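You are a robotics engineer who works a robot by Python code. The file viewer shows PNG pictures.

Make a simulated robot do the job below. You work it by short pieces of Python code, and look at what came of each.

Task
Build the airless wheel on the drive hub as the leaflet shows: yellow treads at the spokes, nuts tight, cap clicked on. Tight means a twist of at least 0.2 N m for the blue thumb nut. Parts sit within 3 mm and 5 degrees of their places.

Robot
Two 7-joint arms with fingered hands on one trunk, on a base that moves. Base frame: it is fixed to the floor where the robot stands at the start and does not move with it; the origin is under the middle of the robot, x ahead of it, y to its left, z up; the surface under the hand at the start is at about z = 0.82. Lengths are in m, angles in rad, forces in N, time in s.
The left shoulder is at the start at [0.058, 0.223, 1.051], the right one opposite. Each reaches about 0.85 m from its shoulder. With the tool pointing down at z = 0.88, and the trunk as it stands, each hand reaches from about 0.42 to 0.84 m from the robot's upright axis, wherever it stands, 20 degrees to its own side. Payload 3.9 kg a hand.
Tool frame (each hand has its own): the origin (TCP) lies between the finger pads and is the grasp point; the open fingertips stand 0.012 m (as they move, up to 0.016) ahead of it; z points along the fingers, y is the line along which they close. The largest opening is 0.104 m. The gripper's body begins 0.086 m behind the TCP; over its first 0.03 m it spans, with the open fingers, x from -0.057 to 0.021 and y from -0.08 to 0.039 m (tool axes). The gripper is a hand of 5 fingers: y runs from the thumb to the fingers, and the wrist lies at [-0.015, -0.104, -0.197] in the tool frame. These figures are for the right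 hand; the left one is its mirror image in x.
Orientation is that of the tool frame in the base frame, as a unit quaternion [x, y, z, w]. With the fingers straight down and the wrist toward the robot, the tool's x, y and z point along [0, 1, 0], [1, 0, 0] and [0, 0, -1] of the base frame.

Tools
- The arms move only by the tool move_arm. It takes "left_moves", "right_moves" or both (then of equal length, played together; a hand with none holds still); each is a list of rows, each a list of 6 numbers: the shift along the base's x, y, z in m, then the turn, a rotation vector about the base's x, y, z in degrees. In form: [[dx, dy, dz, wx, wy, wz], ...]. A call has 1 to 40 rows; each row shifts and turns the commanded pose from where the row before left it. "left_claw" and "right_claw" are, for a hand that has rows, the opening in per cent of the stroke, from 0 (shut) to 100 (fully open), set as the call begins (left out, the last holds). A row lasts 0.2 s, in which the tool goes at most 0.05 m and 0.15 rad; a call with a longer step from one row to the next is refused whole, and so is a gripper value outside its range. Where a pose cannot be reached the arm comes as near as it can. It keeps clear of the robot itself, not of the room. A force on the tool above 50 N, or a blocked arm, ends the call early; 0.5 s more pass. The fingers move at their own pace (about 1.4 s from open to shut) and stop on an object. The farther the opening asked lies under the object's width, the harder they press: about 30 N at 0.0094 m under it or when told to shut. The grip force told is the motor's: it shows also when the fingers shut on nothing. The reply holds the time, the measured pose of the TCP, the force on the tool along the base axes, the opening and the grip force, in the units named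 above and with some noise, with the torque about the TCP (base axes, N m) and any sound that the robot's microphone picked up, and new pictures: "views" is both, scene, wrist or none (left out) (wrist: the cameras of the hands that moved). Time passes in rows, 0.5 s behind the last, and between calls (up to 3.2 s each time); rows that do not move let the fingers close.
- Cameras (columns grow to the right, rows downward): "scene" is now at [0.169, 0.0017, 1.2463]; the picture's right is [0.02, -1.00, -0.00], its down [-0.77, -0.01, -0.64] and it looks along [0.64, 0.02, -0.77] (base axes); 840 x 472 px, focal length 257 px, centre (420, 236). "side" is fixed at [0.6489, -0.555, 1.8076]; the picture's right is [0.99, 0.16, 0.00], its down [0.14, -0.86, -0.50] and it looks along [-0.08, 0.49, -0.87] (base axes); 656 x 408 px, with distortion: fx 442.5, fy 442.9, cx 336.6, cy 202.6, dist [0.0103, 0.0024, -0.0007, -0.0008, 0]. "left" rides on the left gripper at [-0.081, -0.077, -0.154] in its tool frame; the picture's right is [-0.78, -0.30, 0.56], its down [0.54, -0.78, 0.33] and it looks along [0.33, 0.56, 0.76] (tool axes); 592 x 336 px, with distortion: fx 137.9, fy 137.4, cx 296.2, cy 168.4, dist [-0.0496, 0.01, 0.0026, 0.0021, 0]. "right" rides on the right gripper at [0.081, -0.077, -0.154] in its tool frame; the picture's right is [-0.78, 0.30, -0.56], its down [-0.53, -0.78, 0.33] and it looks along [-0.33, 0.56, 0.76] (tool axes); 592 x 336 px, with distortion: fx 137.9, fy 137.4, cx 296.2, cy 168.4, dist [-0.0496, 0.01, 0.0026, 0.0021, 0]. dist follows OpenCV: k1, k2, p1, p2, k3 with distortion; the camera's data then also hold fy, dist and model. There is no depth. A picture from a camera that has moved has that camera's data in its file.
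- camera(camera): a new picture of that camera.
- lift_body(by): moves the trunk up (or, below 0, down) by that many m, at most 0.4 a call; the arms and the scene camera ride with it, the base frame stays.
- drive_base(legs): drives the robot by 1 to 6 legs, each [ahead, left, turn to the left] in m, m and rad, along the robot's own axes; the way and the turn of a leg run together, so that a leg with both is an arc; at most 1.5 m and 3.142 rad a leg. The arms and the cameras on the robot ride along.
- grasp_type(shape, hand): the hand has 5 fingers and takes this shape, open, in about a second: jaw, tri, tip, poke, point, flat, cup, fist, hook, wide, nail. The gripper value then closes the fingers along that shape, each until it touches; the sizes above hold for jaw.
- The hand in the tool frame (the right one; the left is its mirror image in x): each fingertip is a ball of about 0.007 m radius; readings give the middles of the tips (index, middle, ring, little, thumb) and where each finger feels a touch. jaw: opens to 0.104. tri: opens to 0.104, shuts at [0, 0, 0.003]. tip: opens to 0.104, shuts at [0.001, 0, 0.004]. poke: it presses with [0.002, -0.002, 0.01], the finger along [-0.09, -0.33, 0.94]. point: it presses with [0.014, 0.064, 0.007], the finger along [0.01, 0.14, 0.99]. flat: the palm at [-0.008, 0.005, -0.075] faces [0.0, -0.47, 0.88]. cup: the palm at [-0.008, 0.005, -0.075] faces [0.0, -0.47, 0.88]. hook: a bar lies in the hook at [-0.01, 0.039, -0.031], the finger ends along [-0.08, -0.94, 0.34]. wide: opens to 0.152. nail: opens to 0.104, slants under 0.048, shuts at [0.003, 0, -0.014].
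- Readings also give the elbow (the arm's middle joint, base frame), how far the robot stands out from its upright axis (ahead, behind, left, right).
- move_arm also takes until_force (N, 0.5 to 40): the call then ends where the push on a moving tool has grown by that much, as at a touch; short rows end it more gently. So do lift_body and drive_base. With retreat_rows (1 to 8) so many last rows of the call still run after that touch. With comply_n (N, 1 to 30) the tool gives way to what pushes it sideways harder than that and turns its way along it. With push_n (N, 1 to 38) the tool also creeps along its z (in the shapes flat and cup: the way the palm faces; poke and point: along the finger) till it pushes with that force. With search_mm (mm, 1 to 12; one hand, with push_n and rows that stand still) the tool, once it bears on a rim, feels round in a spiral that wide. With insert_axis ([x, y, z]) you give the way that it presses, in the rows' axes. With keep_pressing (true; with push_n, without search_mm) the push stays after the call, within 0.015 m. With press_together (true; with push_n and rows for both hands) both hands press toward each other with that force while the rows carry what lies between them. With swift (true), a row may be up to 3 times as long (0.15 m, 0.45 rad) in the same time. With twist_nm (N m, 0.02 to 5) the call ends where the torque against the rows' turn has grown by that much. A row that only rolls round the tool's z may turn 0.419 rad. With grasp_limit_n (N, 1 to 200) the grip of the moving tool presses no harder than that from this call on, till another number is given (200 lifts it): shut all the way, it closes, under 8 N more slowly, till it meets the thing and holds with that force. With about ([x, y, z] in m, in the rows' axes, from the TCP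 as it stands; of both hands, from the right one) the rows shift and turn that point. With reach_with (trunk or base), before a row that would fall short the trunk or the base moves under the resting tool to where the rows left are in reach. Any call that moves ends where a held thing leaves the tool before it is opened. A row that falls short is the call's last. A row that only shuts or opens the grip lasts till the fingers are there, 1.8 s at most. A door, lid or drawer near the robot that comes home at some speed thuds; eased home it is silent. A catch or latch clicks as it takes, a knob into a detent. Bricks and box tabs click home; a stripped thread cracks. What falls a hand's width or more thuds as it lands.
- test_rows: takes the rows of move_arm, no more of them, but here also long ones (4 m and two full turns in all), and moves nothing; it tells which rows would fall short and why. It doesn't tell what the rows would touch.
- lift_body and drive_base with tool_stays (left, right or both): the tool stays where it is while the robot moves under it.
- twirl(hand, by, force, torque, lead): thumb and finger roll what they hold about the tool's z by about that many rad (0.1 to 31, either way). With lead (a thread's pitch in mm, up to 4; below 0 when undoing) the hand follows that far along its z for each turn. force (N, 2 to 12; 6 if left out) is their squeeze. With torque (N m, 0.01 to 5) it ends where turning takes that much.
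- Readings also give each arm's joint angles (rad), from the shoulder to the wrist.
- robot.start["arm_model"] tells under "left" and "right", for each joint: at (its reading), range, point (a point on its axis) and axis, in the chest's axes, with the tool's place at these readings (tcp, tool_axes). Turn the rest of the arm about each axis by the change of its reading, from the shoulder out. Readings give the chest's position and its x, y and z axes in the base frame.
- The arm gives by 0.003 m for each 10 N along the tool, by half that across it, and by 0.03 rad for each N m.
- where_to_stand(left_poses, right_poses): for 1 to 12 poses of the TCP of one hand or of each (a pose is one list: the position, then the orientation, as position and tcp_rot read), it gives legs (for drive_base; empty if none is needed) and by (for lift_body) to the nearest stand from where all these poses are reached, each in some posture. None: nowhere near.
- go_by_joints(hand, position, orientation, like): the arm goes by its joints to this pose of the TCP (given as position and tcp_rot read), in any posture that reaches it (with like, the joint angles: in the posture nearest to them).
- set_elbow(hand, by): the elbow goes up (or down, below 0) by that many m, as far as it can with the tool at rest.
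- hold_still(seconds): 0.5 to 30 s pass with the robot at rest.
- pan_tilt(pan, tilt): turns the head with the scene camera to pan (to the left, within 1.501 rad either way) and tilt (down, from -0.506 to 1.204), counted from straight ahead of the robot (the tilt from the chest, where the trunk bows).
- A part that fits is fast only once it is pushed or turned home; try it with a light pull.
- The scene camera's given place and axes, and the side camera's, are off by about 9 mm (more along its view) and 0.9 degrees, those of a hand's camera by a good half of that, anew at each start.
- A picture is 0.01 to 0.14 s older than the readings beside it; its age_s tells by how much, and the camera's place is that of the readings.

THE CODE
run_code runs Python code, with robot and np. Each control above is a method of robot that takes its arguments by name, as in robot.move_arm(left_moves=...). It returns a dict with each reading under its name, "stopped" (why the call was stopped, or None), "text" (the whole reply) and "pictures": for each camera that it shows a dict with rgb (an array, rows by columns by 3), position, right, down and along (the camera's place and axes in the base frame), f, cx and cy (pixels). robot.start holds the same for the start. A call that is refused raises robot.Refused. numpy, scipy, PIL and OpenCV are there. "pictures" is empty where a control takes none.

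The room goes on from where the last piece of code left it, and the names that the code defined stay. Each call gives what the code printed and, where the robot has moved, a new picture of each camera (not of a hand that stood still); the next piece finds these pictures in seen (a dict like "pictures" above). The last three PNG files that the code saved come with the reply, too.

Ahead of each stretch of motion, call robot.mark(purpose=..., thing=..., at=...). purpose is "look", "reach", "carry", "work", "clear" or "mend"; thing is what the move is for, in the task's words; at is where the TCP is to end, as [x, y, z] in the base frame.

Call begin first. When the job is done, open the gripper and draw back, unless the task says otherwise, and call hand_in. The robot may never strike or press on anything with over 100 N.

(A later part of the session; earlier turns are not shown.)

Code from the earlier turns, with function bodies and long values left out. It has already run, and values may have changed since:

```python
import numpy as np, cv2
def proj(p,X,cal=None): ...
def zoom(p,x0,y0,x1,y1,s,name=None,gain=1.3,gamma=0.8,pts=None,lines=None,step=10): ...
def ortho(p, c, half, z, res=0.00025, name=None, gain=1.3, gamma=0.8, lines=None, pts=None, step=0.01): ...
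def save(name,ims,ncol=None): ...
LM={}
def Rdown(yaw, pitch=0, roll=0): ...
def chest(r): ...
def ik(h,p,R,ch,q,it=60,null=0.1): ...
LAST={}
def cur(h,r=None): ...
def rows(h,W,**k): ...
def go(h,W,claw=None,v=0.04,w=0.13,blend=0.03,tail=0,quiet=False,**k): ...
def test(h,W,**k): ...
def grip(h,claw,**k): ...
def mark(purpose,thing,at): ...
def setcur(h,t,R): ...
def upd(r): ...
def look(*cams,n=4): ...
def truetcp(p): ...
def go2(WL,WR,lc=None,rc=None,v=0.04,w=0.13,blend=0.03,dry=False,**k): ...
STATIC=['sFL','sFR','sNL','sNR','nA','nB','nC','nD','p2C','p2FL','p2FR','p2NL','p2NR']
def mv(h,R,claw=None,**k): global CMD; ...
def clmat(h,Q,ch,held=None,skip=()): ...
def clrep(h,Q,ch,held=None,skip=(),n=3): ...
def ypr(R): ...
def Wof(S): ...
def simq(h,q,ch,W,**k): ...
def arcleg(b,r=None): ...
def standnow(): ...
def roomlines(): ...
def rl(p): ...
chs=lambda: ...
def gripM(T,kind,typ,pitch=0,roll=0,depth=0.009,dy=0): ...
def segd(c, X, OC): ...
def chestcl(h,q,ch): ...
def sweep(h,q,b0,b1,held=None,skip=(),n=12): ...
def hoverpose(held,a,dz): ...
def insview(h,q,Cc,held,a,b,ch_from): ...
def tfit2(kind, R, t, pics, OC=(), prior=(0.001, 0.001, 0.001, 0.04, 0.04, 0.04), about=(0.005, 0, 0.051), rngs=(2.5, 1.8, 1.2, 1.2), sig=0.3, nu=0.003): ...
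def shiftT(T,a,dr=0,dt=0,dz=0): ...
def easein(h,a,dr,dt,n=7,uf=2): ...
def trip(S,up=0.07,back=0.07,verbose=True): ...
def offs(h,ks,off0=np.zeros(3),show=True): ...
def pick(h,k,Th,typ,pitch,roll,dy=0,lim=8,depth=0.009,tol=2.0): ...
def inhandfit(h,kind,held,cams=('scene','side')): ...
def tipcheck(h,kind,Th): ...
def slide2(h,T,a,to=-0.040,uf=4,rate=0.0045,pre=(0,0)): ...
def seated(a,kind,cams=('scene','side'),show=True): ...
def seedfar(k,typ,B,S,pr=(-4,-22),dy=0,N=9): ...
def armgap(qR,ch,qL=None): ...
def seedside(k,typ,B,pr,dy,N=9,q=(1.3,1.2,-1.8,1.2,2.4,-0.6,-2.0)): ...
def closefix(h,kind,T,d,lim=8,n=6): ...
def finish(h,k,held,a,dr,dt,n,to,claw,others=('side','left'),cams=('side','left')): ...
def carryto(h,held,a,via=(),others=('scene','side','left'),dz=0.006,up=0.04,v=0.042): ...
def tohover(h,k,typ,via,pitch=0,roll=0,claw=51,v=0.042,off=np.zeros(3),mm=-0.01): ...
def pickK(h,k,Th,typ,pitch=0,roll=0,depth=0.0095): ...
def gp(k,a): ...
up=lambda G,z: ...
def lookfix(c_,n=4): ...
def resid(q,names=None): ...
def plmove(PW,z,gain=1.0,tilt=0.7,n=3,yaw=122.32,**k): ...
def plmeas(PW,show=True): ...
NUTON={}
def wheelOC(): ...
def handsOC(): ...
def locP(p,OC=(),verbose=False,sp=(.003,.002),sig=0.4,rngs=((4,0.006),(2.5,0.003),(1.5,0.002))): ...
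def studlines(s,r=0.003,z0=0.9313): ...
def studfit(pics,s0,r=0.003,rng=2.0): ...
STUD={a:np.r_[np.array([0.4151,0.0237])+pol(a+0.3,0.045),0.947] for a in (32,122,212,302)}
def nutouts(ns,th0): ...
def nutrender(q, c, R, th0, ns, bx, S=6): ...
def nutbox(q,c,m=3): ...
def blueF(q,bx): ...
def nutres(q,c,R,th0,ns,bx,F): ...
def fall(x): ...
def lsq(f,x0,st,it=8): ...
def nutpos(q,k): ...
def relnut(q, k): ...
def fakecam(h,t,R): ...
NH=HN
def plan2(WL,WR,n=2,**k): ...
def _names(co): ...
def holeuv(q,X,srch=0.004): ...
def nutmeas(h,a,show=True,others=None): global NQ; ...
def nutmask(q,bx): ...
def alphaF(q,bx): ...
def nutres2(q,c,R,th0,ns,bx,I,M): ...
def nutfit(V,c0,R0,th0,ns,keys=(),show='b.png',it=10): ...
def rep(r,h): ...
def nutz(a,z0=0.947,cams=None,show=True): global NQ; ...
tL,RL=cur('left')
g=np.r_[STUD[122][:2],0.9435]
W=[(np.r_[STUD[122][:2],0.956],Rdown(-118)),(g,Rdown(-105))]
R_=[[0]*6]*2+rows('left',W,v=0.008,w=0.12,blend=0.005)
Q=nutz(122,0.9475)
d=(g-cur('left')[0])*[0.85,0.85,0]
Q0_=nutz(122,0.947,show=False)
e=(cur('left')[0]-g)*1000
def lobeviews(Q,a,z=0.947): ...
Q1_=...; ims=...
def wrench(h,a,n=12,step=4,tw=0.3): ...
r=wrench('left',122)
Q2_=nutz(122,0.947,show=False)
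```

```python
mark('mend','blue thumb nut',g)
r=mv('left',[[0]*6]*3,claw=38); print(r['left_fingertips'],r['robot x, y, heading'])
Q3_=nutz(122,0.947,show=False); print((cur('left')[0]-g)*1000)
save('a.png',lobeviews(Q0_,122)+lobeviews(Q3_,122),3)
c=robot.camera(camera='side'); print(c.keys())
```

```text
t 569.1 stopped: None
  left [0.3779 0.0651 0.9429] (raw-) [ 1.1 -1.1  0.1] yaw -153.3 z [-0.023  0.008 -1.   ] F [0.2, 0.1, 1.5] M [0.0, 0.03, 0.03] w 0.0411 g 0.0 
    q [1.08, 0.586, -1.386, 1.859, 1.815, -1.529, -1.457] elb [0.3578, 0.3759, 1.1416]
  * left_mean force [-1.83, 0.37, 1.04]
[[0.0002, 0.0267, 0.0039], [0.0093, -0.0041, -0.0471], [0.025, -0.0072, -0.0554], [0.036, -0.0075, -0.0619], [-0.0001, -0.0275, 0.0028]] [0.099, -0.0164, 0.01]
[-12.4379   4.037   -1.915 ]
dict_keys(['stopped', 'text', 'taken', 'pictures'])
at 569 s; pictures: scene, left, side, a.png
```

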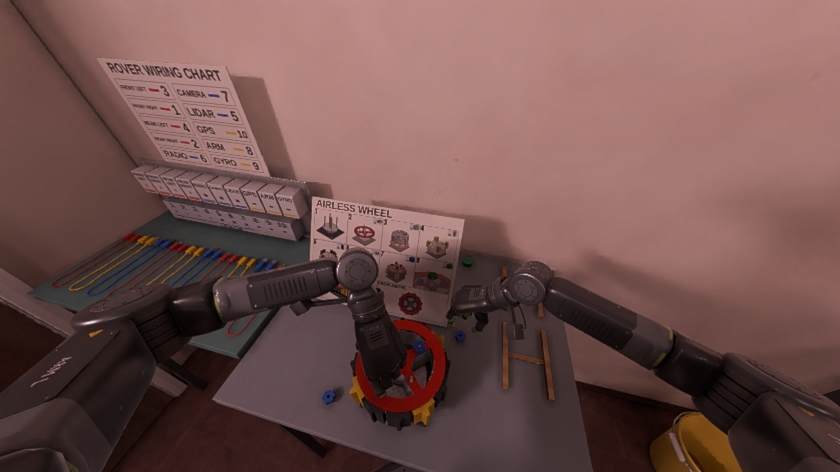

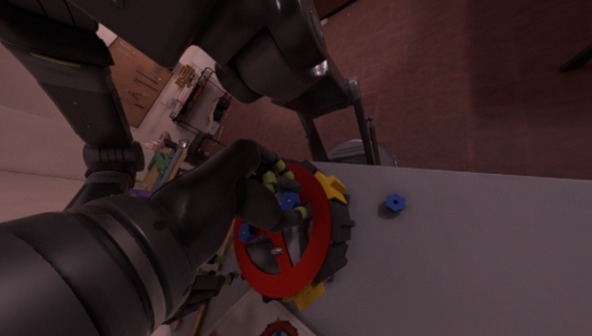

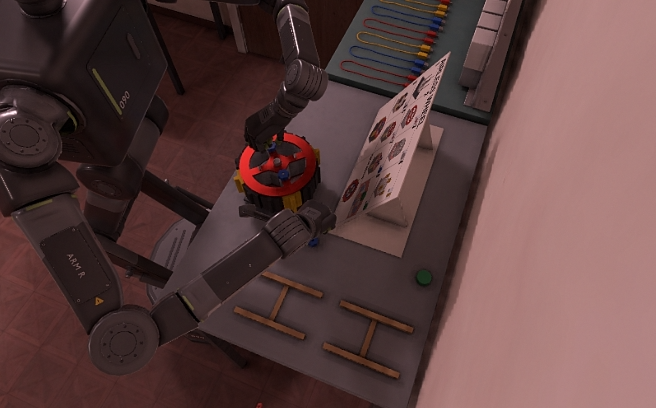

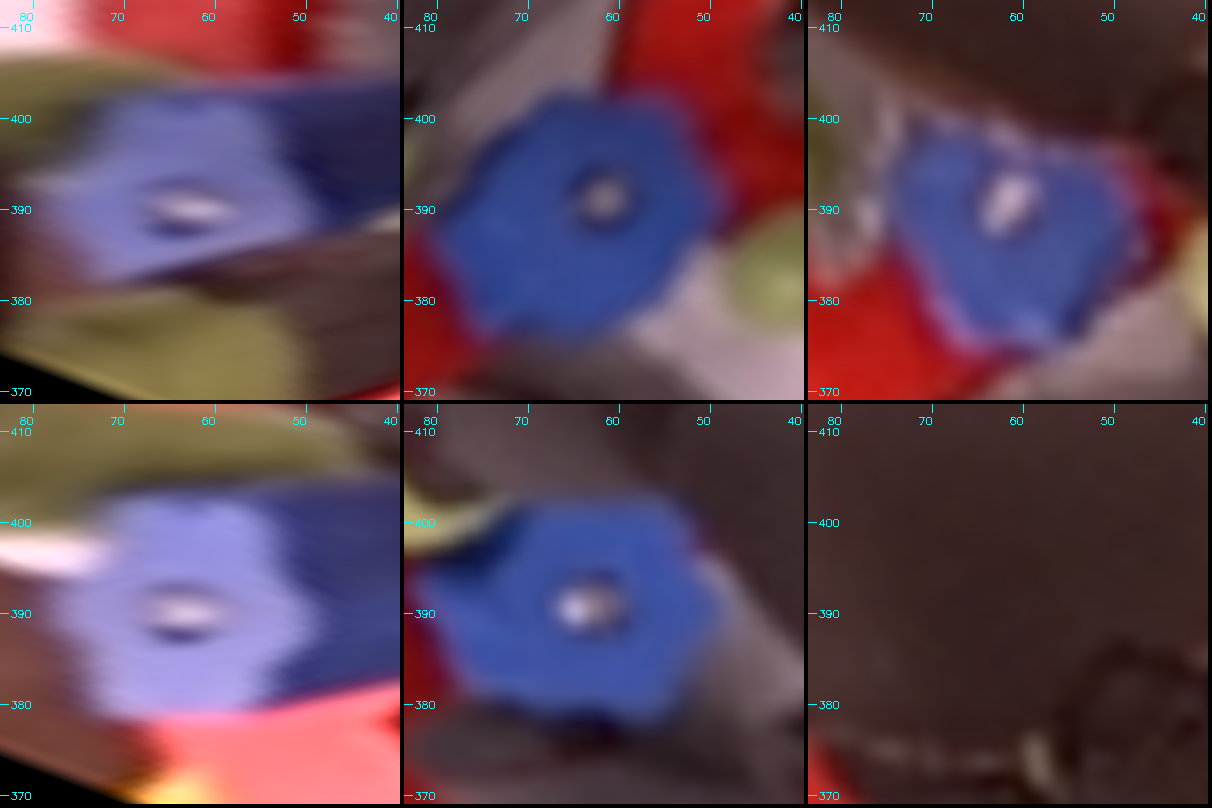

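```python
pR,pL=Q3_[0],Q3_[1]; tL,RL=cur('left'); tR,RR=cur('right')
gC=np.r_[nutpos(pR,'nC')[:2],0.835]; print(gC,LM['nC'])
for ps in (0,-12,-25,-40):
    q_,e_,m_=ik('left',np.r_[LM['nB'][:2],0.835],Rdown(ps),chest(LAST),[0.2,0.9,-0.8,2.1,0.5,-1.0,0.5]); print(ps,round(e_,4),chestcl('left',q_,chest(LAST))); clrep('left',[q_],chest(LAST),n=4)
hB=np.r_[LM['nB'][:2]+[0,0.004],0.89]
WL=[(tL+[0,0,0.04],Rdown(-150)),(np.r_[0.385,0.19,0.985],Rdown(-70)),(hB+[0,0.008,0.04],Rdown(-28)),(hB,Rdown(-20))]
WR=[(gC+[0,0,0.012],Rdown(74)),(gC+[0,0,0.002],Rdown(74))]
plan2(WL,WR); go2(WL,WR,dry=True)
```

```text
[ 0.524 -0.122  0.835] [ 0.5242 -0.1221  0.8369]
0 0.0 0.057
[0.325 0.26  0.835] ypr [-0. -0.  0.] [-0.13  0.85 -0.72  2.33 -0.06 -1.25  1.07] [(7, 'table', 'thumb2'), (8, 'table', 'index2'), (33, 'table', 'curl'), (33, 'wheel', 'palm1')]
-12 0.0 0.075
[0.325 0.26  0.835] ypr [-12.  -0.   0.] [-0.1   0.96 -0.75  2.32  0.06 -1.07  0.93] [(7, 'table', 'thumb2'), (8, 'table', 'index2'), (26, 'wheel', 'index'), (28, 'wheel', 'index2')]
-25 0.0 0.068
[0.325 0.26  0.835] ypr [-25.   0.   0.] [-0.04  1.05 -0.77  2.29  0.22 -0.9   0.73] [(7, 'table', 'thumb2'), (8, 'table', 'index2'), (16, 'wheel', 'index'), (18, 'wheel', 'index2')]
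-40 0.0 0.075
[0.325 0.26  0.835] ypr [-40.   0.   0.] [ 0.05  1.12 -0.83  2.24  0.48 -0.73  0.41] [(5, 'wheel', 'index'), (7, 'table', 'thumb2'), (7, 'wheel', 'index2'), (8, 'table', 'index2')]
[ 0.538 -0.008  0.886] ypr [72. -0.  0.] [ 0.8   0.76 -1.12  1.75  1.31 -0.96 -0.48] [(27, 'leaf', 'curl'), (34, 'leaf', 'index2')]
[ 0.538 -0.007  0.871] ypr [73. -0.  0.] [ 0.78  0.75 -1.13  1.72  1.31 -0.93 -0.51] [(21, 'leaf', 'curl'), (27, 'leaf', 'index2')]
[ 0.538 -0.005  0.848] ypr [74. -0.  0.] [ 0.76  0.72 -1.14  1.66  1.31 -0.9  -0.57] [(15, 'leaf', 'curl'), (16, 'leaf', 'index2')]
[ 0.538 -0.005  0.837] ypr [74. -0.  0.] [ 0.74  0.71 -1.15  1.64  1.31 -0.88 -0.6 ] [(9, 'table', 'thumb2'), (10, 'table', 'index2')]
chest 0.19
[0.355 0.147 0.942] ypr [-153.    1.   -1.] [ 1.08  0.59 -1.39  1.85  1.82 -1.53 -1.47] [(-3, 'wheel', 'thumb2'), (0, 'wheel', 'index2')]
[0.355 0.147 0.957] ypr [-152.    1.   -1.] [ 1.1   0.6  -1.37  1.89  1.83 -1.53 -1.42] [(-1, 'wheel', 'thumb2'), (13, 'wheel', 'index2')]
[0.354 0.152 0.98 ] ypr [-147.    0.   -0.] [ 1.12  0.65 -1.33  1.95  1.86 -1.51 -1.33] [(21, 'wheel', 'thumb2'), (25, 'wheel', 'index2')]
[0.353 0.162 0.982] ypr [-140.    0.   -0.] [ 1.11  0.72 -1.31  1.99  1.85 -1.45 -1.26] [(27, 'wheel', 'index2'), (32, 'wheel', 'thumb2')]
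[0.351 0.173 0.982] ypr [-133.    0.   -0.] [ 1.09  0.8  -1.29  2.03  1.84 -1.39 -1.18] [(29, 'wheel', 'index2'), (39, 'wheel', 'thumb2')]
[0.349 0.184 0.983] ypr [-126.    0.   -0.] [ 1.07  0.87 -1.28  2.07  1.82 -1.33 -1.11] [(31, 'wheel', 'index2'), (40, 'wheel', 'thumb2')]
[0.347 0.195 0.983] ypr [-119.    0.   -0.] [ 1.05  0.94 -1.26  2.11  1.8  -1.26 -1.04] [(34, 'wheel', 'index2'), (42, 'wheel', 'thumb2')]
[0.345 0.206 0.983] ypr [-111.    0.   -0.] [ 1.03  1.01 -1.25  2.15  1.77 -1.2  -0.96] [(38, 'wheel', 'index2'), (47, 'wheel', 'thumb2')]
[0.343 0.217 0.984] ypr [-104.    0.   -0.] [ 1.01  1.08 -1.24  2.18  1.75 -1.13 -0.88] [(42, 'wheel', 'index2'), (54, 'wheel', 'thumb2')]
[0.341 0.228 0.984] ypr [-97.   0.   0.] [ 0.99  1.15 -1.23  2.22  1.71 -1.06 -0.79] [(42, 'wheel', 'index2'), (62, 'wheel', 'thumb2')]
[0.34  0.239 0.984] ypr [-90.   0.   0.] [ 0.97  1.21 -1.23  2.25  1.67 -1.   -0.7 ] [(42, 'wheel', 'index2'), (70, 'wheel', 'index')]
[0.338 0.249 0.984] ypr [-83.   0.   0.] [ 0.96  1.28 -1.23  2.29  1.62 -0.93 -0.59] [(43, 'wheel', 'index2'), (75, 'wheel', 'index')]
[0.336 0.26  0.985] ypr [-76.   0.   0.] [ 0.94  1.34 -1.23  2.32  1.56 -0.87 -0.48] [(46, 'wheel', 'index2'), (79, 'wheel', 'index')]
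[0.334 0.268 0.982] ypr [-69.   0.   0.] [ 0.92  1.38 -1.24  2.35  1.47 -0.81 -0.33] [(48, 'wheel', 'index2'), (77, 'wheel', 'index')]
[0.332 0.27  0.974] ypr [-62.   0.   0.] [ 0.88  1.41 -1.25  2.39  1.31 -0.76 -0.13] [(43, 'wheel', 'index2'), (69, 'wheel', 'index')]
[0.33  0.27  0.965] ypr [-55.   0.   0.] [ 0.84  1.42 -1.27  2.42  1.12 -0.73  0.1 ] [(38, 'wheel', 'index2'), (61, 'wheel', 'index')]
[0.328 0.271 0.956] ypr [-48.   0.   0.] [ 0.79  1.41 -1.28  2.45  0.91 -0.74  0.34] [(35, 'wheel', 'index2'), (53, 'wheel', 'index')]
[0.326 0.271 0.946] ypr [-40.   0.   0.] [ 0.74  1.4  -1.29  2.48  0.71 -0.77  0.58] [(34, 'wheel', 'index2'), (47, 'wheel', 'index')]
[0.324 0.272 0.937] ypr [-33.   0.   0.] [ 0.69  1.38 -1.3   2.5   0.54 -0.84  0.79] [(36, 'wheel', 'index2'), (42, 'wheel', 'index')]
[0.323 0.27  0.92 ] ypr [-27.   0.   0.] [ 0.62  1.33 -1.31  2.5   0.37 -0.92  0.97] [(32, 'wheel', 'index2'), (32, 'wheel', 'index')]
[0.323 0.266 0.901] ypr [-22.   0.   0.] [ 0.57  1.27 -1.32  2.47  0.25 -0.98  1.08] [(25, 'wheel', 'index'), (27, 'wheel', 'index2')]
[0.324 0.264 0.89 ] ypr [-20.   0.   0.] [ 0.54  1.24 -1.33  2.45  0.19 -1.01  1.13] [(24, 'wheel', 'index'), (26, 'wheel', 'index2')]
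chest 0.039
hand gap [0.162 0.171 0.176 0.186 0.203 0.212 0.235 0.248 0.259 0.263 0.259 0.258 0.261 0.251 0.248]
every row is in reach
left fingertips at the last pose, as now bent (base frame): [[0.411, 0.172, 0.888], [0.385, 0.19, 0.94], [0.388, 0.206, 0.948], [0.391, 0.216, 0.955], [0.359, 0.191, 0.89]]
right fingertips at the last pose, as now bent (base frame): [[0.53, -0.098, 0.834], [0.529, -0.129, 0.885], [0.545, -0.137, 0.893], [0.556, -0.141, 0.9], [0.515, -0.149, 0.835]]
at 569 s; pictures: scene, side
```

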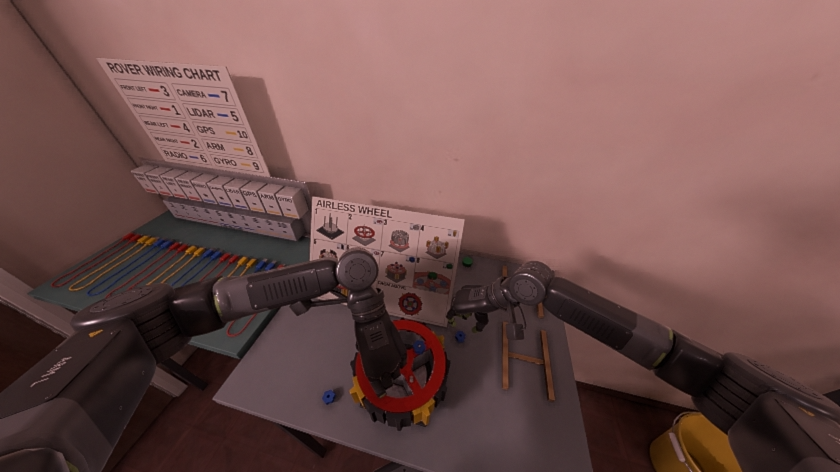

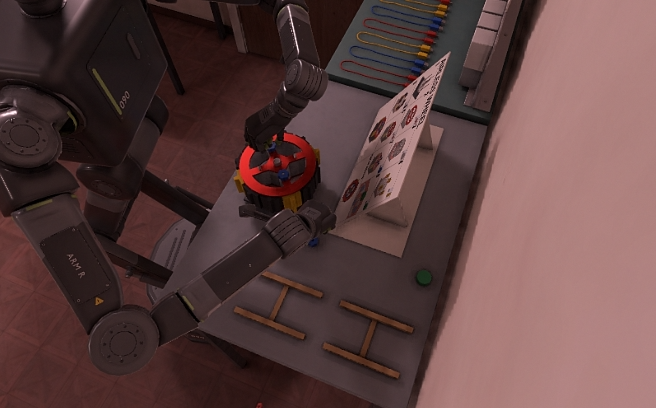

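```python
hB=np.r_[LM['nB'][:2]+[0.002,0.004],0.875]
WL=[(tL+[0,0,0.042],Rdown(-150)),(np.r_[0.425,0.195,0.985],Rdown(-72)),(np.r_[0.402,0.203,0.915],Rdown(-30)),(hB,Rdown(-20))]
WR=[(gC+[0,0,0.012],Rdown(72)),(gC+[0,0,0.002],Rdown(72))]
Q=simq('left',LAST['left_joint angles'],chest(LAST),[cur('left')]+WL); print(Q[:,3].max(),clmat('left',Q[3:],chest(LAST))[0][:,6].min(),min(chestcl('left',q,chest(LAST)) for q in Q))
if Q[:,3].max()<2.45:
    mark('reach','blue thumb nut',gC)
    r=go2(WL,WR,lc=37)
    p,l_=look('right','left'); OC=handsOC()
    for q,k in ((p,'nC'),(l_,'nB')): locP(q,OC,True); setcur(q['cam'],*truetcp(q)); print(k,relnut(q,k),truetcp(q)[0])
```

```text
2.409943184718267 0.02363909752857823 0.047
t 574.3 stopped: None
  left [0.389  0.1822 0.8775] (raw-) [-0.2  0.9  0.2] yaw -19.5 z [-0.016  0.025 -1.   ] F [-0.1, 0.5, 0.5] M [0.01, 0.0, 0.01] w 0.0369 g 0.0 
    q [0.52, 1.164, -1.286, 2.396, 0.23, -1.061, 1.079] elb [0.1882, 0.5066, 1.1417]
  right [ 0.5215 -0.121   0.8376] (raw-) [ 1.4 -1.1  0.8] yaw 72.0 z [-0.003 -0.004 -1.   ] F [0.2, -0.2, -0.1] M [0.01, 0.01, -0.01] w 0.0378 g 0.1 
    q [0.733, 0.724, -1.143, 1.667, 1.271, -0.878, -0.529] elb [0.2936, -0.4386, 1.085]
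    err left [13.248  -4.8301  2.5137] [1.45 0.89 0.44]
    err right [-2.4738  0.9626  0.6138] [-0.23  0.2  -0.02]
locP right ['nC'] edges 80 med 0.57 [ 1.8 -3.8  0.2  1.6 -0.5  0.3]
nC [-2.1 -1.7  1.3] [ 0.5222 -0.12    0.8381]
locP left ['nB'] edges 135 med 0.56 [ 0.8  3.4 -6.5 -2.1  3.4 -0.2]
nB [ -8.5 -12.4  40.6] [0.3878 0.1855 0.8773]
at 574 s; pictures: scene, right, left, side
```

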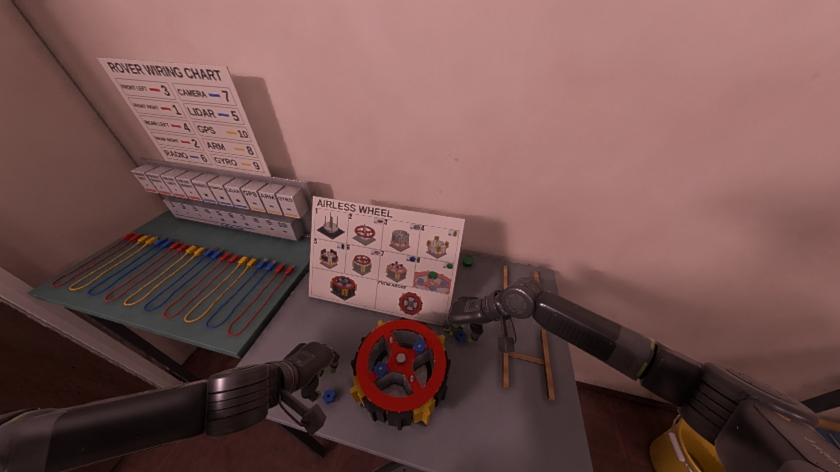

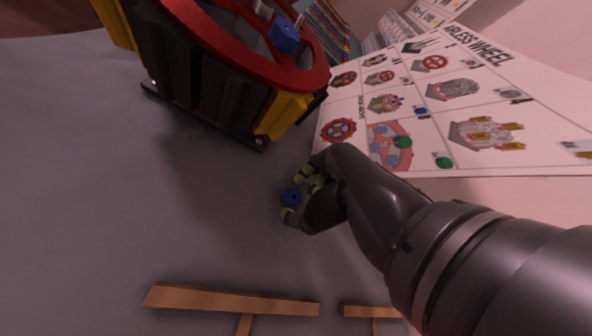

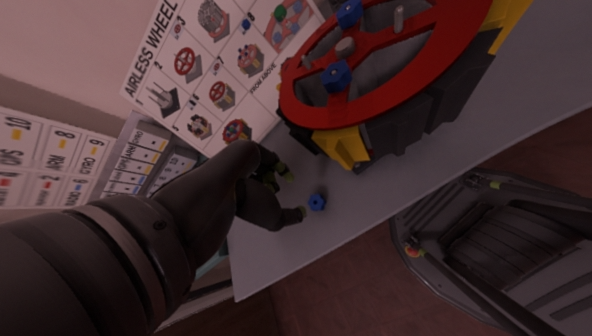

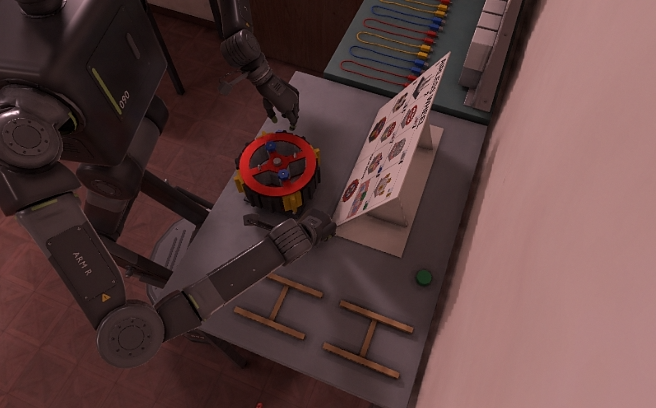

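```python
d=cur('right')[1]@np.array([-0.0021,-0.0017,0.0038])*[0.8,0.8,0.9]
r=mv('right',[np.r_[d/2,0,0,0]]*2)
p=look('right'); locP(p,handsOC()); e=relnut(p,'nC'); print(e)
if abs(e[0])<1.6:
    r=grip('right',0,grasp_limit_n=6); STATIC.remove('nC')
    p=look('right'); locP(p,handsOC()); e=relnut(p,'nC'); print(e); NH['right']=e/1000; setcur('right',*truetcp(p))
    tR,RR=cur('right'); hv=np.r_[STUD[212][:2],0.9675]
    WR=[(tR+[-0.004,-0.004,0.07],RR),(np.r_[0.48,-0.115,0.985],Rdown(73)),(hv+[0.008,-0.012,0.018],Rdown(75)),(hv,Rdown(75))]
    plan2(None,WR,v=0.035); test('right',WR,v=0.035)
save('a.png',[zoom(p,*(proj(p,LM['nC'])-32),*(proj(p,LM['nC'])+32),10,gain=2)])
```

```text
t 575.8 stopped: None
  right [ 0.5235 -0.123   0.8332] (raw-) [ 0.6 -1.3  0.7] yaw 72.0 z [-0.004 -0.004 -1.   ] F [0.3, 0.4, -0.4] M [-0.01, 0.02, -0.03] w 0.0378 g 0.0 
    q [0.731, 0.719, -1.143, 1.648, 1.279, -0.871, -0.55] elb [0.2947, -0.4402, 1.0821]
[ 1.1 -0.  -3. ]
t 577.3 stopped: None
  right [ 0.5235 -0.123   0.8331] (raw-) [ 0.6 -1.3  0.7] yaw 72.0 z [-0.004 -0.004 -1.   ] F [-0.2, 0.5, 0.9] M [0.0, 0.01, -0.02] w 0.0213 g 6.2 
    q [0.731, 0.719, -1.143, 1.648, 1.279, -0.871, -0.55] elb [0.2947, -0.4402, 1.0821]
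  * right_mean force [-0.15, 0.12, 0.08]
  * right_touch [[0.0002, 0.0116, 0.0044], None, None, None, [0.0015, -0.0141, 0.003]]
    tips [[0.0002, 0.0173, 0.0036], [-0.0076, -0.0028, -0.0525], [-0.0251, -0.0077, -0.0599], [-0.0356, -0.0069, -0.0657], [-0.0002, -0.0194, 0.0026]]
[ 1.4 -1.2 -3.9]
[ 0.539 -0.003  0.833] ypr [72. -0.  0.] [ 0.73  0.7  -1.15  1.63  1.28 -0.87 -0.55] [(5, 'table', 'thumb2'), (6, 'table', 'index2')]
[ 0.538 -0.004  0.847] ypr [72. -0.  0.] [ 0.75  0.72 -1.14  1.66  1.28 -0.89 -0.53] [(13, 'leaf', 'index2'), (15, 'leaf', 'curl')]
[ 0.537 -0.006  0.874] ypr [72. -0.  0.] [ 0.78  0.75 -1.12  1.73  1.29 -0.94 -0.48] [(23, 'leaf', 'curl'), (28, 'leaf', 'index2')]
[ 0.531 -0.008  0.908] ypr [72. -0.  0.] [ 0.82  0.78 -1.1   1.82  1.3  -0.99 -0.42] [(33, 'wheel', 'index'), (35, 'wheel', 'index2')]
[ 0.517 -0.008  0.94 ] ypr [72. -0.  0.] [ 0.85  0.82 -1.08  1.91  1.31 -1.04 -0.34] [(32, 'wheel', 'index2'), (42, 'wheel', 'index')]
[ 0.5   -0.007  0.97 ] ypr [73. -0.  0.] [ 0.88  0.84 -1.06  2.01  1.32 -1.09 -0.26] [(36, 'wheel', 'index2'), (65, 'wheel', 'index')]
[0.473 0.007 0.985] ypr [73. -0.  0.] [ 0.9   0.82 -1.07  2.1   1.27 -1.13 -0.15] [(43, 'wheel', 'index2'), (61, 'wheel', 'thumb2')]
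[0.445 0.026 0.985] ypr [74. -0.  0.] [ 0.9   0.77 -1.1   2.17  1.19 -1.15 -0.04] [(30, 'wheel', 'index2'), (46, 'wheel', 'thumb2')]
[0.416 0.046 0.985] ypr [74. -0.  0.] [ 0.89  0.7  -1.14  2.23  1.1  -1.19  0.07] [(23, 'wheel', 'index2'), (42, 'wheel', 'thumb2')]
[0.39  0.065 0.983] ypr [75. -0.  0.] [ 0.88  0.63 -1.17  2.27  1.01 -1.23  0.16] [(21, 'wheel', 'index2'), (35, 'wheel', 'thumb2')]
[0.374 0.077 0.974] ypr [75. -0.  0.] [ 0.86  0.59 -1.21  2.27  0.94 -1.24  0.2 ] [(12, 'wheel', 'index2'), (23, 'wheel', 'thumb2')]
[0.368 0.082 0.967] ypr [75. -0.  0.] [ 0.85  0.57 -1.23  2.27  0.91 -1.24  0.22] [(5, 'wheel', 'index2'), (17, 'wheel', 'thumb2')]
chest 0.045
hand gap [0.239 0.237 0.236 0.236 0.235 0.233 0.232 0.213 0.213 0.183 0.156 0.129 0.129 0.112 0.105]
every row is in reach
right fingertips at the last pose, as now bent (base frame): [[0.38, 0.012, 0.965], [0.382, -0.01, 1.021], [0.398, -0.018, 1.03], [0.408, -0.021, 1.036], [0.371, -0.023, 0.966]]
at 577 s; pictures: scene, right, side, a.png
```

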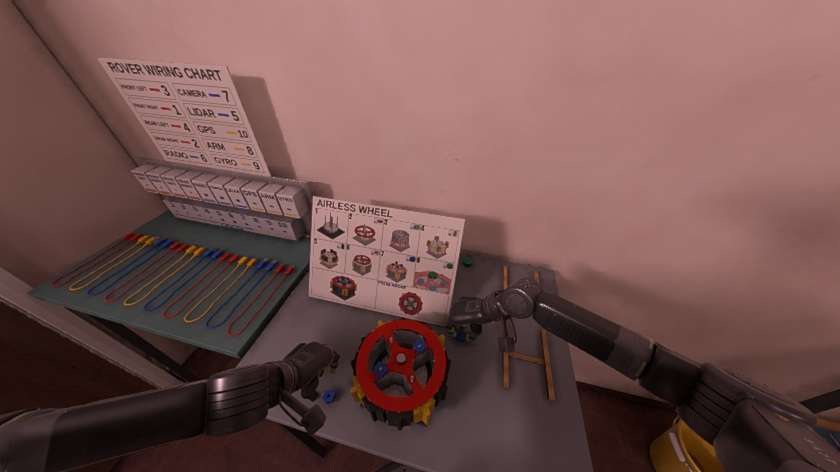

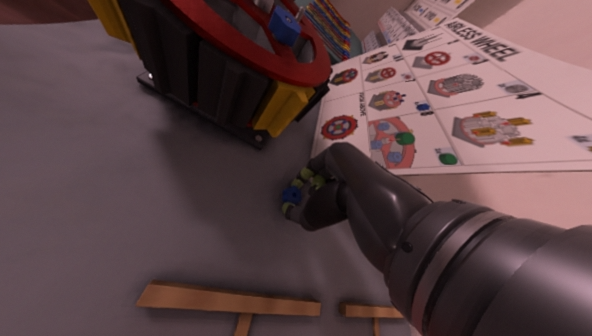

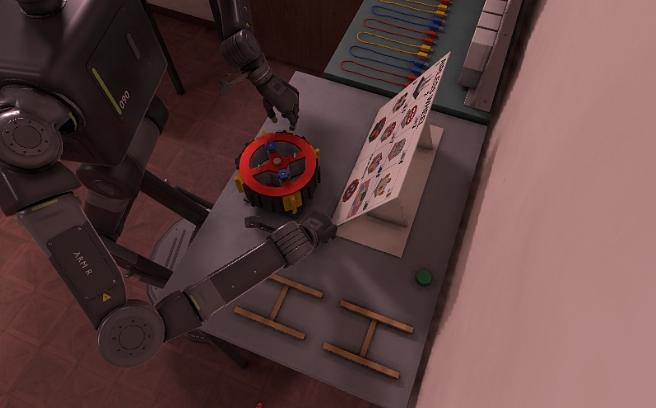

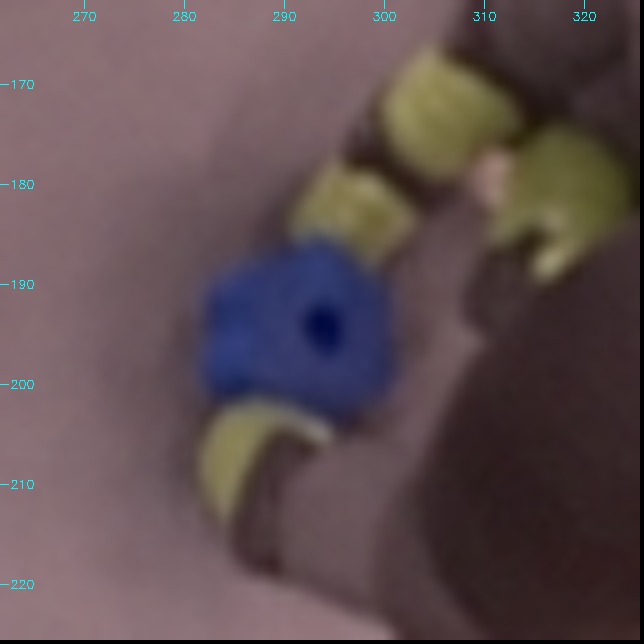

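```python
NH['right']=np.array([0.001,-0.001,-0.0033])
hv=np.r_[STUD[212][:2]-(Rdown(75)@NH['right'])[:2],0.966]
WR=[(tR+[-0.004,-0.004,0.07],RR),(np.r_[0.48,-0.115,0.985],Rdown(73)),(hv+[0.008,-0.012,0.019],Rdown(75)),(hv,Rdown(75))]
mark('carry','blue thumb nut',hv)
r=go('right',WR,v=0.035)
X=nutmeas('right',212)
```

```text
t 580.8 stopped: None
  right [ 0.3754 -0.003   0.9675] (raw-) [ 0.4 -0.8  1.4] yaw 75.1 z [ 0.006 -0.    -1.   ] F [1.2, 0.4, 0.5] M [0.0, -0.02, 0.01] w 0.0212 g 6.0 
    q [0.836, 0.578, -1.22, 2.288, 0.899, -1.244, 0.216] elb [0.3284, -0.3988, 1.0842]
  * right_touch [[0.0008, 0.0116, 0.0034], None, None, None, [0.0006, -0.0138, 0.0035]]
    err mm [-2.9182 -3.3399  1.527 ] deg [-0.02 -0.34  0.09] rows 11
locP right ['nB'] edges 87 med 0.40 [ 0.3  2.5  0.3  0.7 -0.6  2.8]
own  [-0.92 -1.28 22.53] score 0.96 in hand [ 1.1 -1.  -3.3] ypr [75.   0.2 -0.4]
  scene [-0.84 -1.05 22.53] 0.95 tri [-0.59 -1.06 21.96]
at 581 s; pictures: scene, right, side, a.png
```

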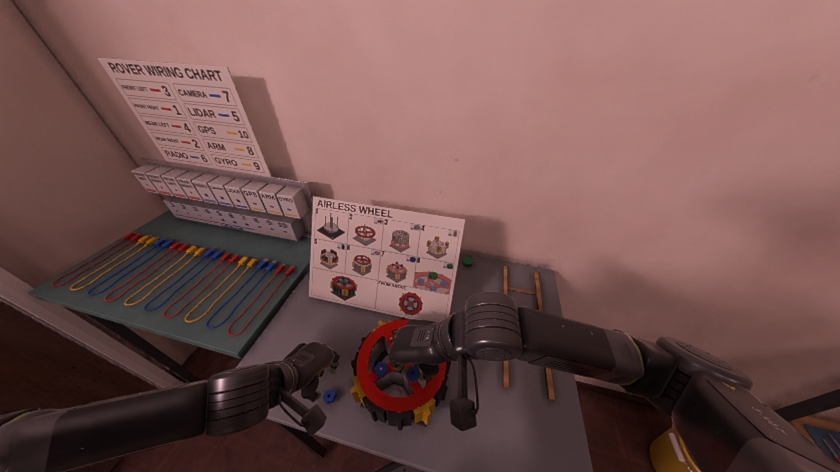

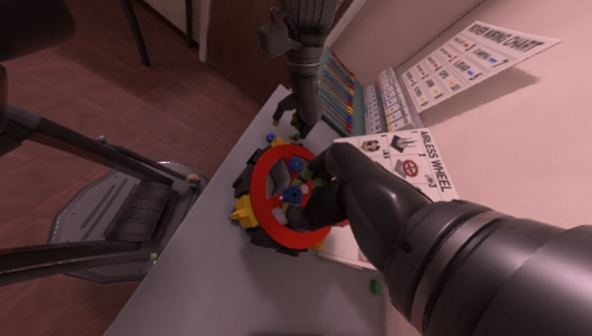

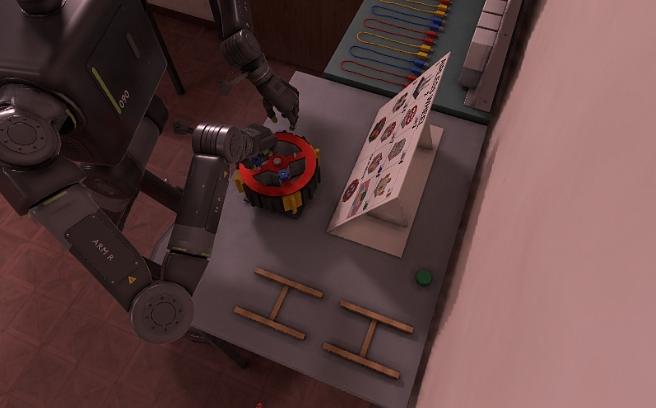

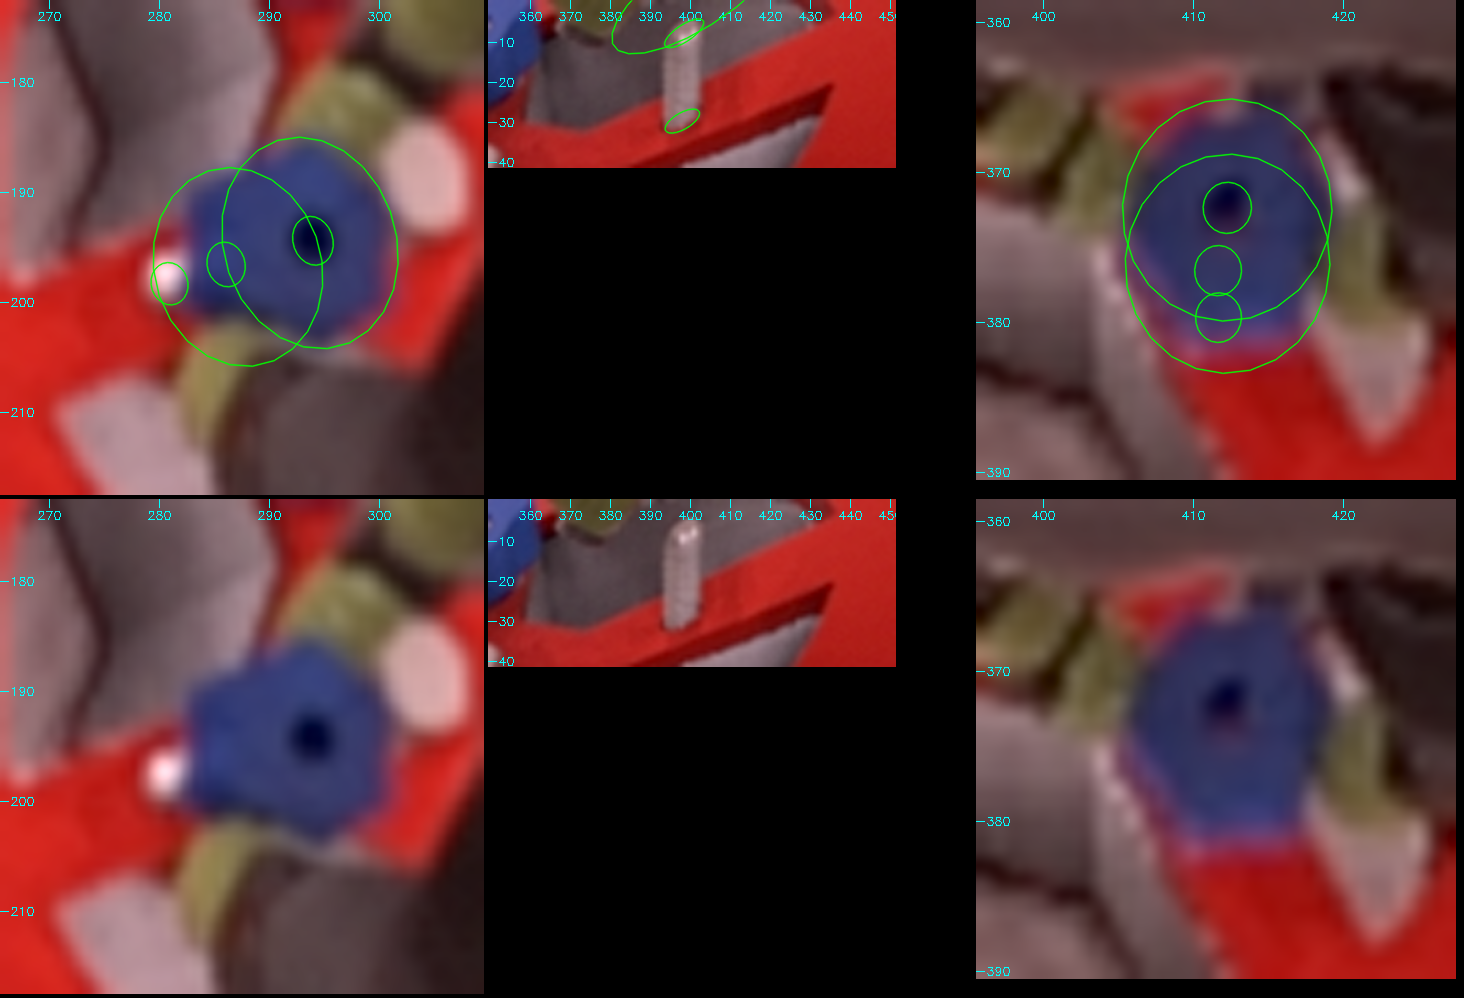

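```python
mark('work','blue thumb nut',np.r_[STUD[212][:2],0.947])
r=mv('right',[[0.0003,0.0005,-0.0021,0,0,0]]*2,until_force=2)
X=nutmeas('right',212,show=False); e=X-STUD[212]
if np.abs(e[:2]).max()<0.0012:
    r=mv('right',[[-e[0]*0.7,-e[1]*0.7,-0.0005,0,0,0]]+[[0,0,-0.001,0,0,0]]*3+[[0,0,-0.0015,0,0,0]]*6+[[0,0,-0.001,0,0,0]]*5,until_force=3)
    X=nutmeas('right',212)
```

```text
t 581.5 stopped: None
  right [ 0.3764 -0.0026  0.962 ] (raw-) [ 1.  -0.2  1. ] yaw 75.1 z [ 0.006 -0.001 -1.   ] F [-0.1, -0.3, -0.7] M [0.0, -0.02, -0.04] w 0.0213 g 6.5 
    q [0.827, 0.576, -1.227, 2.279, 0.888, -1.237, 0.209] elb [0.3326, -0.3965, 1.0824]
  * right_touch [[-0.0015, 0.0117, 0.0036], None, None, None, [-0.0004, -0.0134, 0.0027]]
locP right ['nB'] edges 84 med 0.36 [ 0.3  1.1 -0.1  1.4 -1.3  1.9]
own  [ 0.65 -0.73 18.19] score 0.96 in hand [ 0.2 -0.8 -3.3] ypr [75.1  0.1 -0.4]
  scene [ 0.89 -0.59 18.19] 0.87 tri [ 1.08 -0.55 17.58]
t 584.7 stopped: None
  right [ 0.377  -0.0011  0.947 ] (raw-) [ 0.4 -0.8  1. ] yaw 75.1 z [ 0.007 -0.001 -1.   ] F [1.1, -0.3, 1.4] M [0.01, -0.01, 0.02] w 0.0209 g 5.4 
    q [0.798, 0.579, -1.246, 2.253, 0.853, -1.203, 0.188] elb [0.3252, -0.4019, 1.0745]
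  * right_touch [[-0.0003, 0.0118, 0.0041], None, None, None, [0.0017, -0.0125, 0.0026]]
locP right ['nB'] edges 75 med 0.48 [-0.   2.  -0.4  0.4 -0.6  2.5]
own  [1.33 1.15 1.99] score 0.94 in hand [ 0.2  0.2 -3.3] ypr [75.1  0.1 -0.5]
  scene [1.34 0.18 1.99] 0.94 tri [0.4  0.33 3.87]
at 585 s; pictures: scene, right, side, a.png
```

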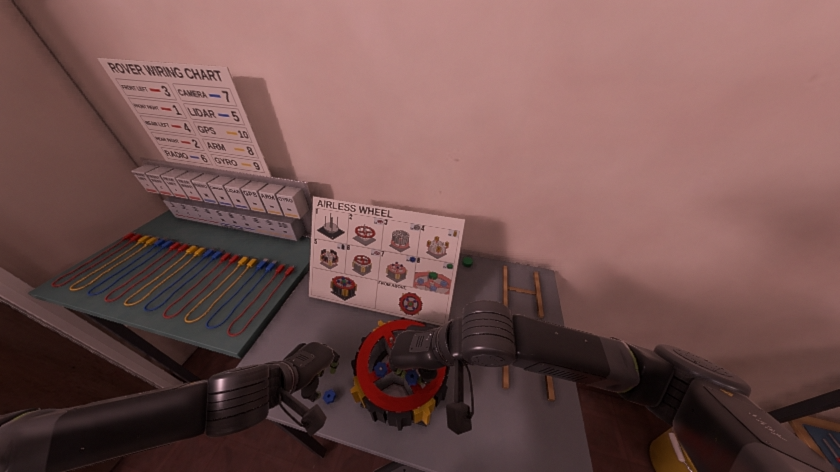

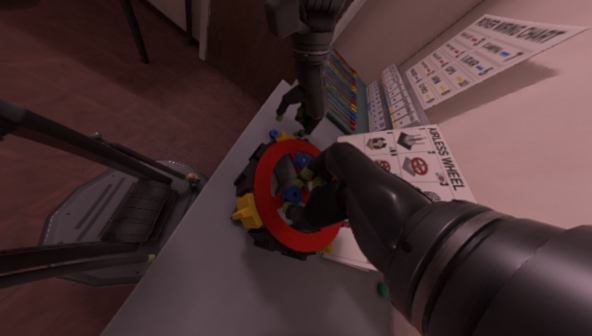

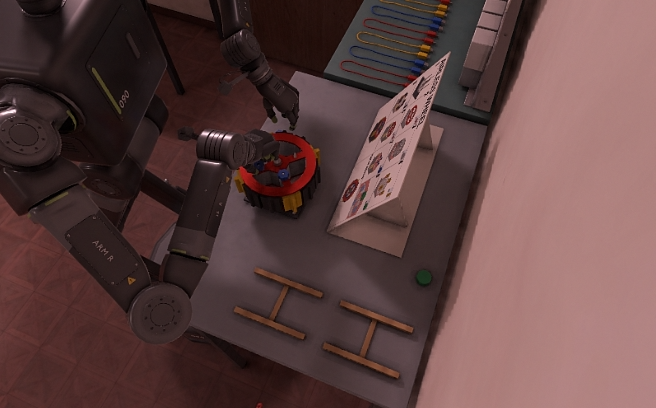

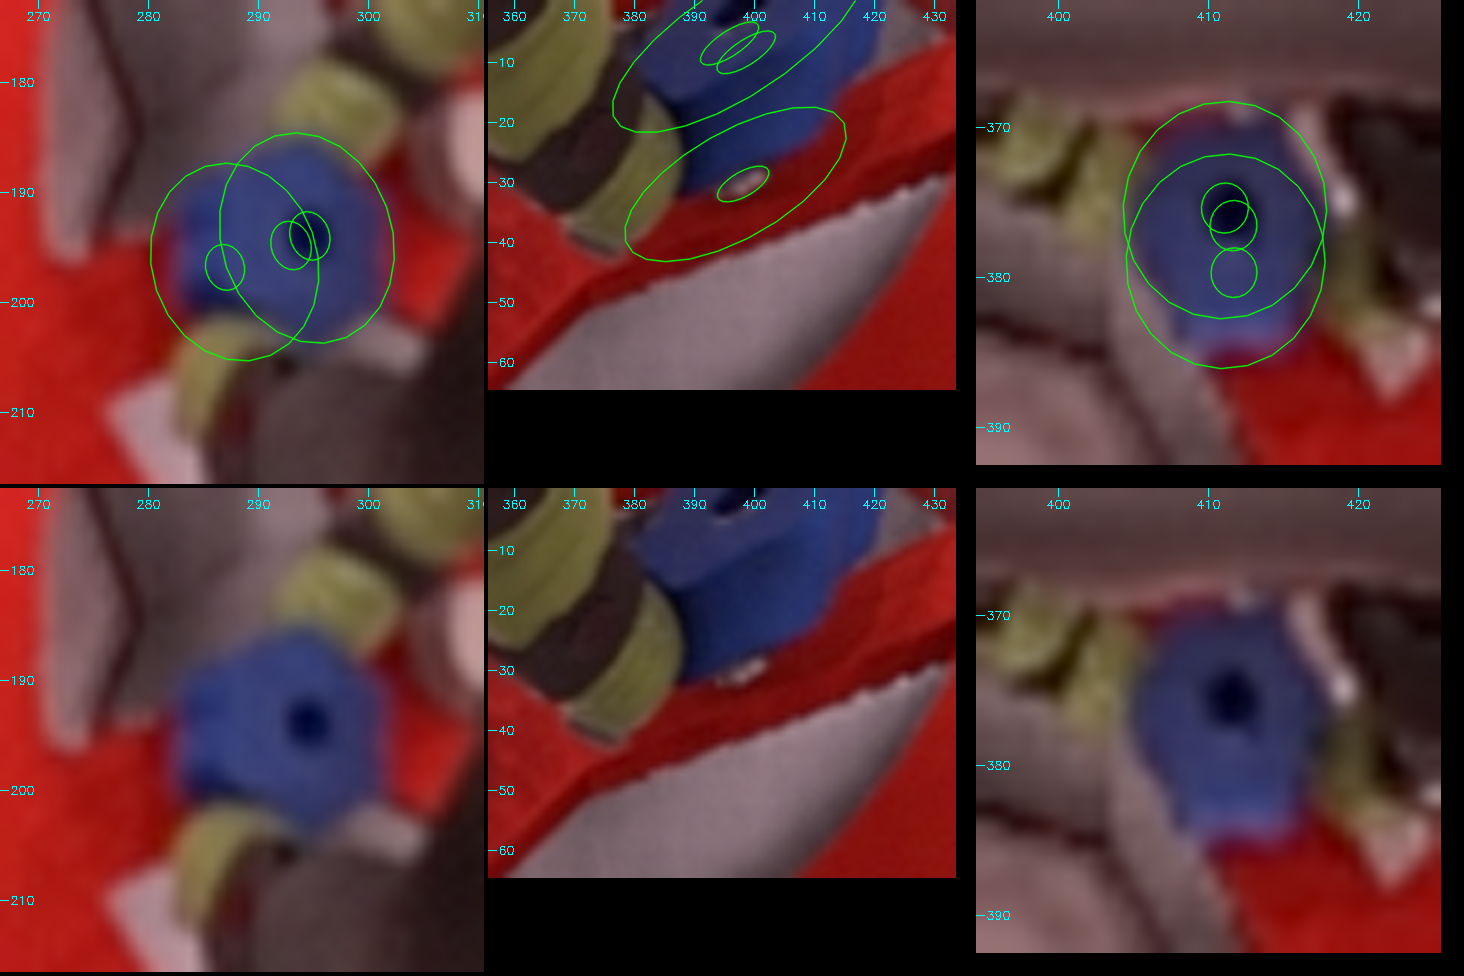

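```python
mark('work','blue thumb nut',np.r_[STUD[212][:2],0.9435])
r=upd(robot.twirl(hand='right',by=30,force=6,lead=0.5)); rep(r,'right')
Q=nutz(212,0.947); print((cur('right')[0]-STUD[212])*1000)
```

```text
stopped None
t: 671.5
right_position: [0.4063, 0.0057, 0.9481]
right_tcp_rot: [0.542, 0.84, 0.016, 0.003]
right_contact_force: [30.6, 5.7, 1.3]
right_mean force: [20.89, 1.82, -0.62]
right_moment: [0.03, -0.14, 0.06]
right_gripper_width: 0.0295
right_grip_force: 0.2
right_shape: tip
right_fingertips: [[0.0004, 0.0221, 0.0043], [-0.0092, -0.0034, -0.0472], [-0.0254, -0.0074, -0.0557], [-0.0369, -0.0077, -0.0621], [-0.0019, -0.0102, 0.0003]]
right_touch: [-, -, -, -, [0.0014, -0.0172, 0.0036]]
right_joint angles: [0.456, 0.295, -1.093, 2.313, 0.087, -1.728, 0.815]
right_elbow: [0.2636, -0.3154, 0.9856]
fingers rolled: 25.953
strokes: 30
[30.3705  6.7647 -0.682 ]
at 671 s; pictures: scene, right, side, a.png
```

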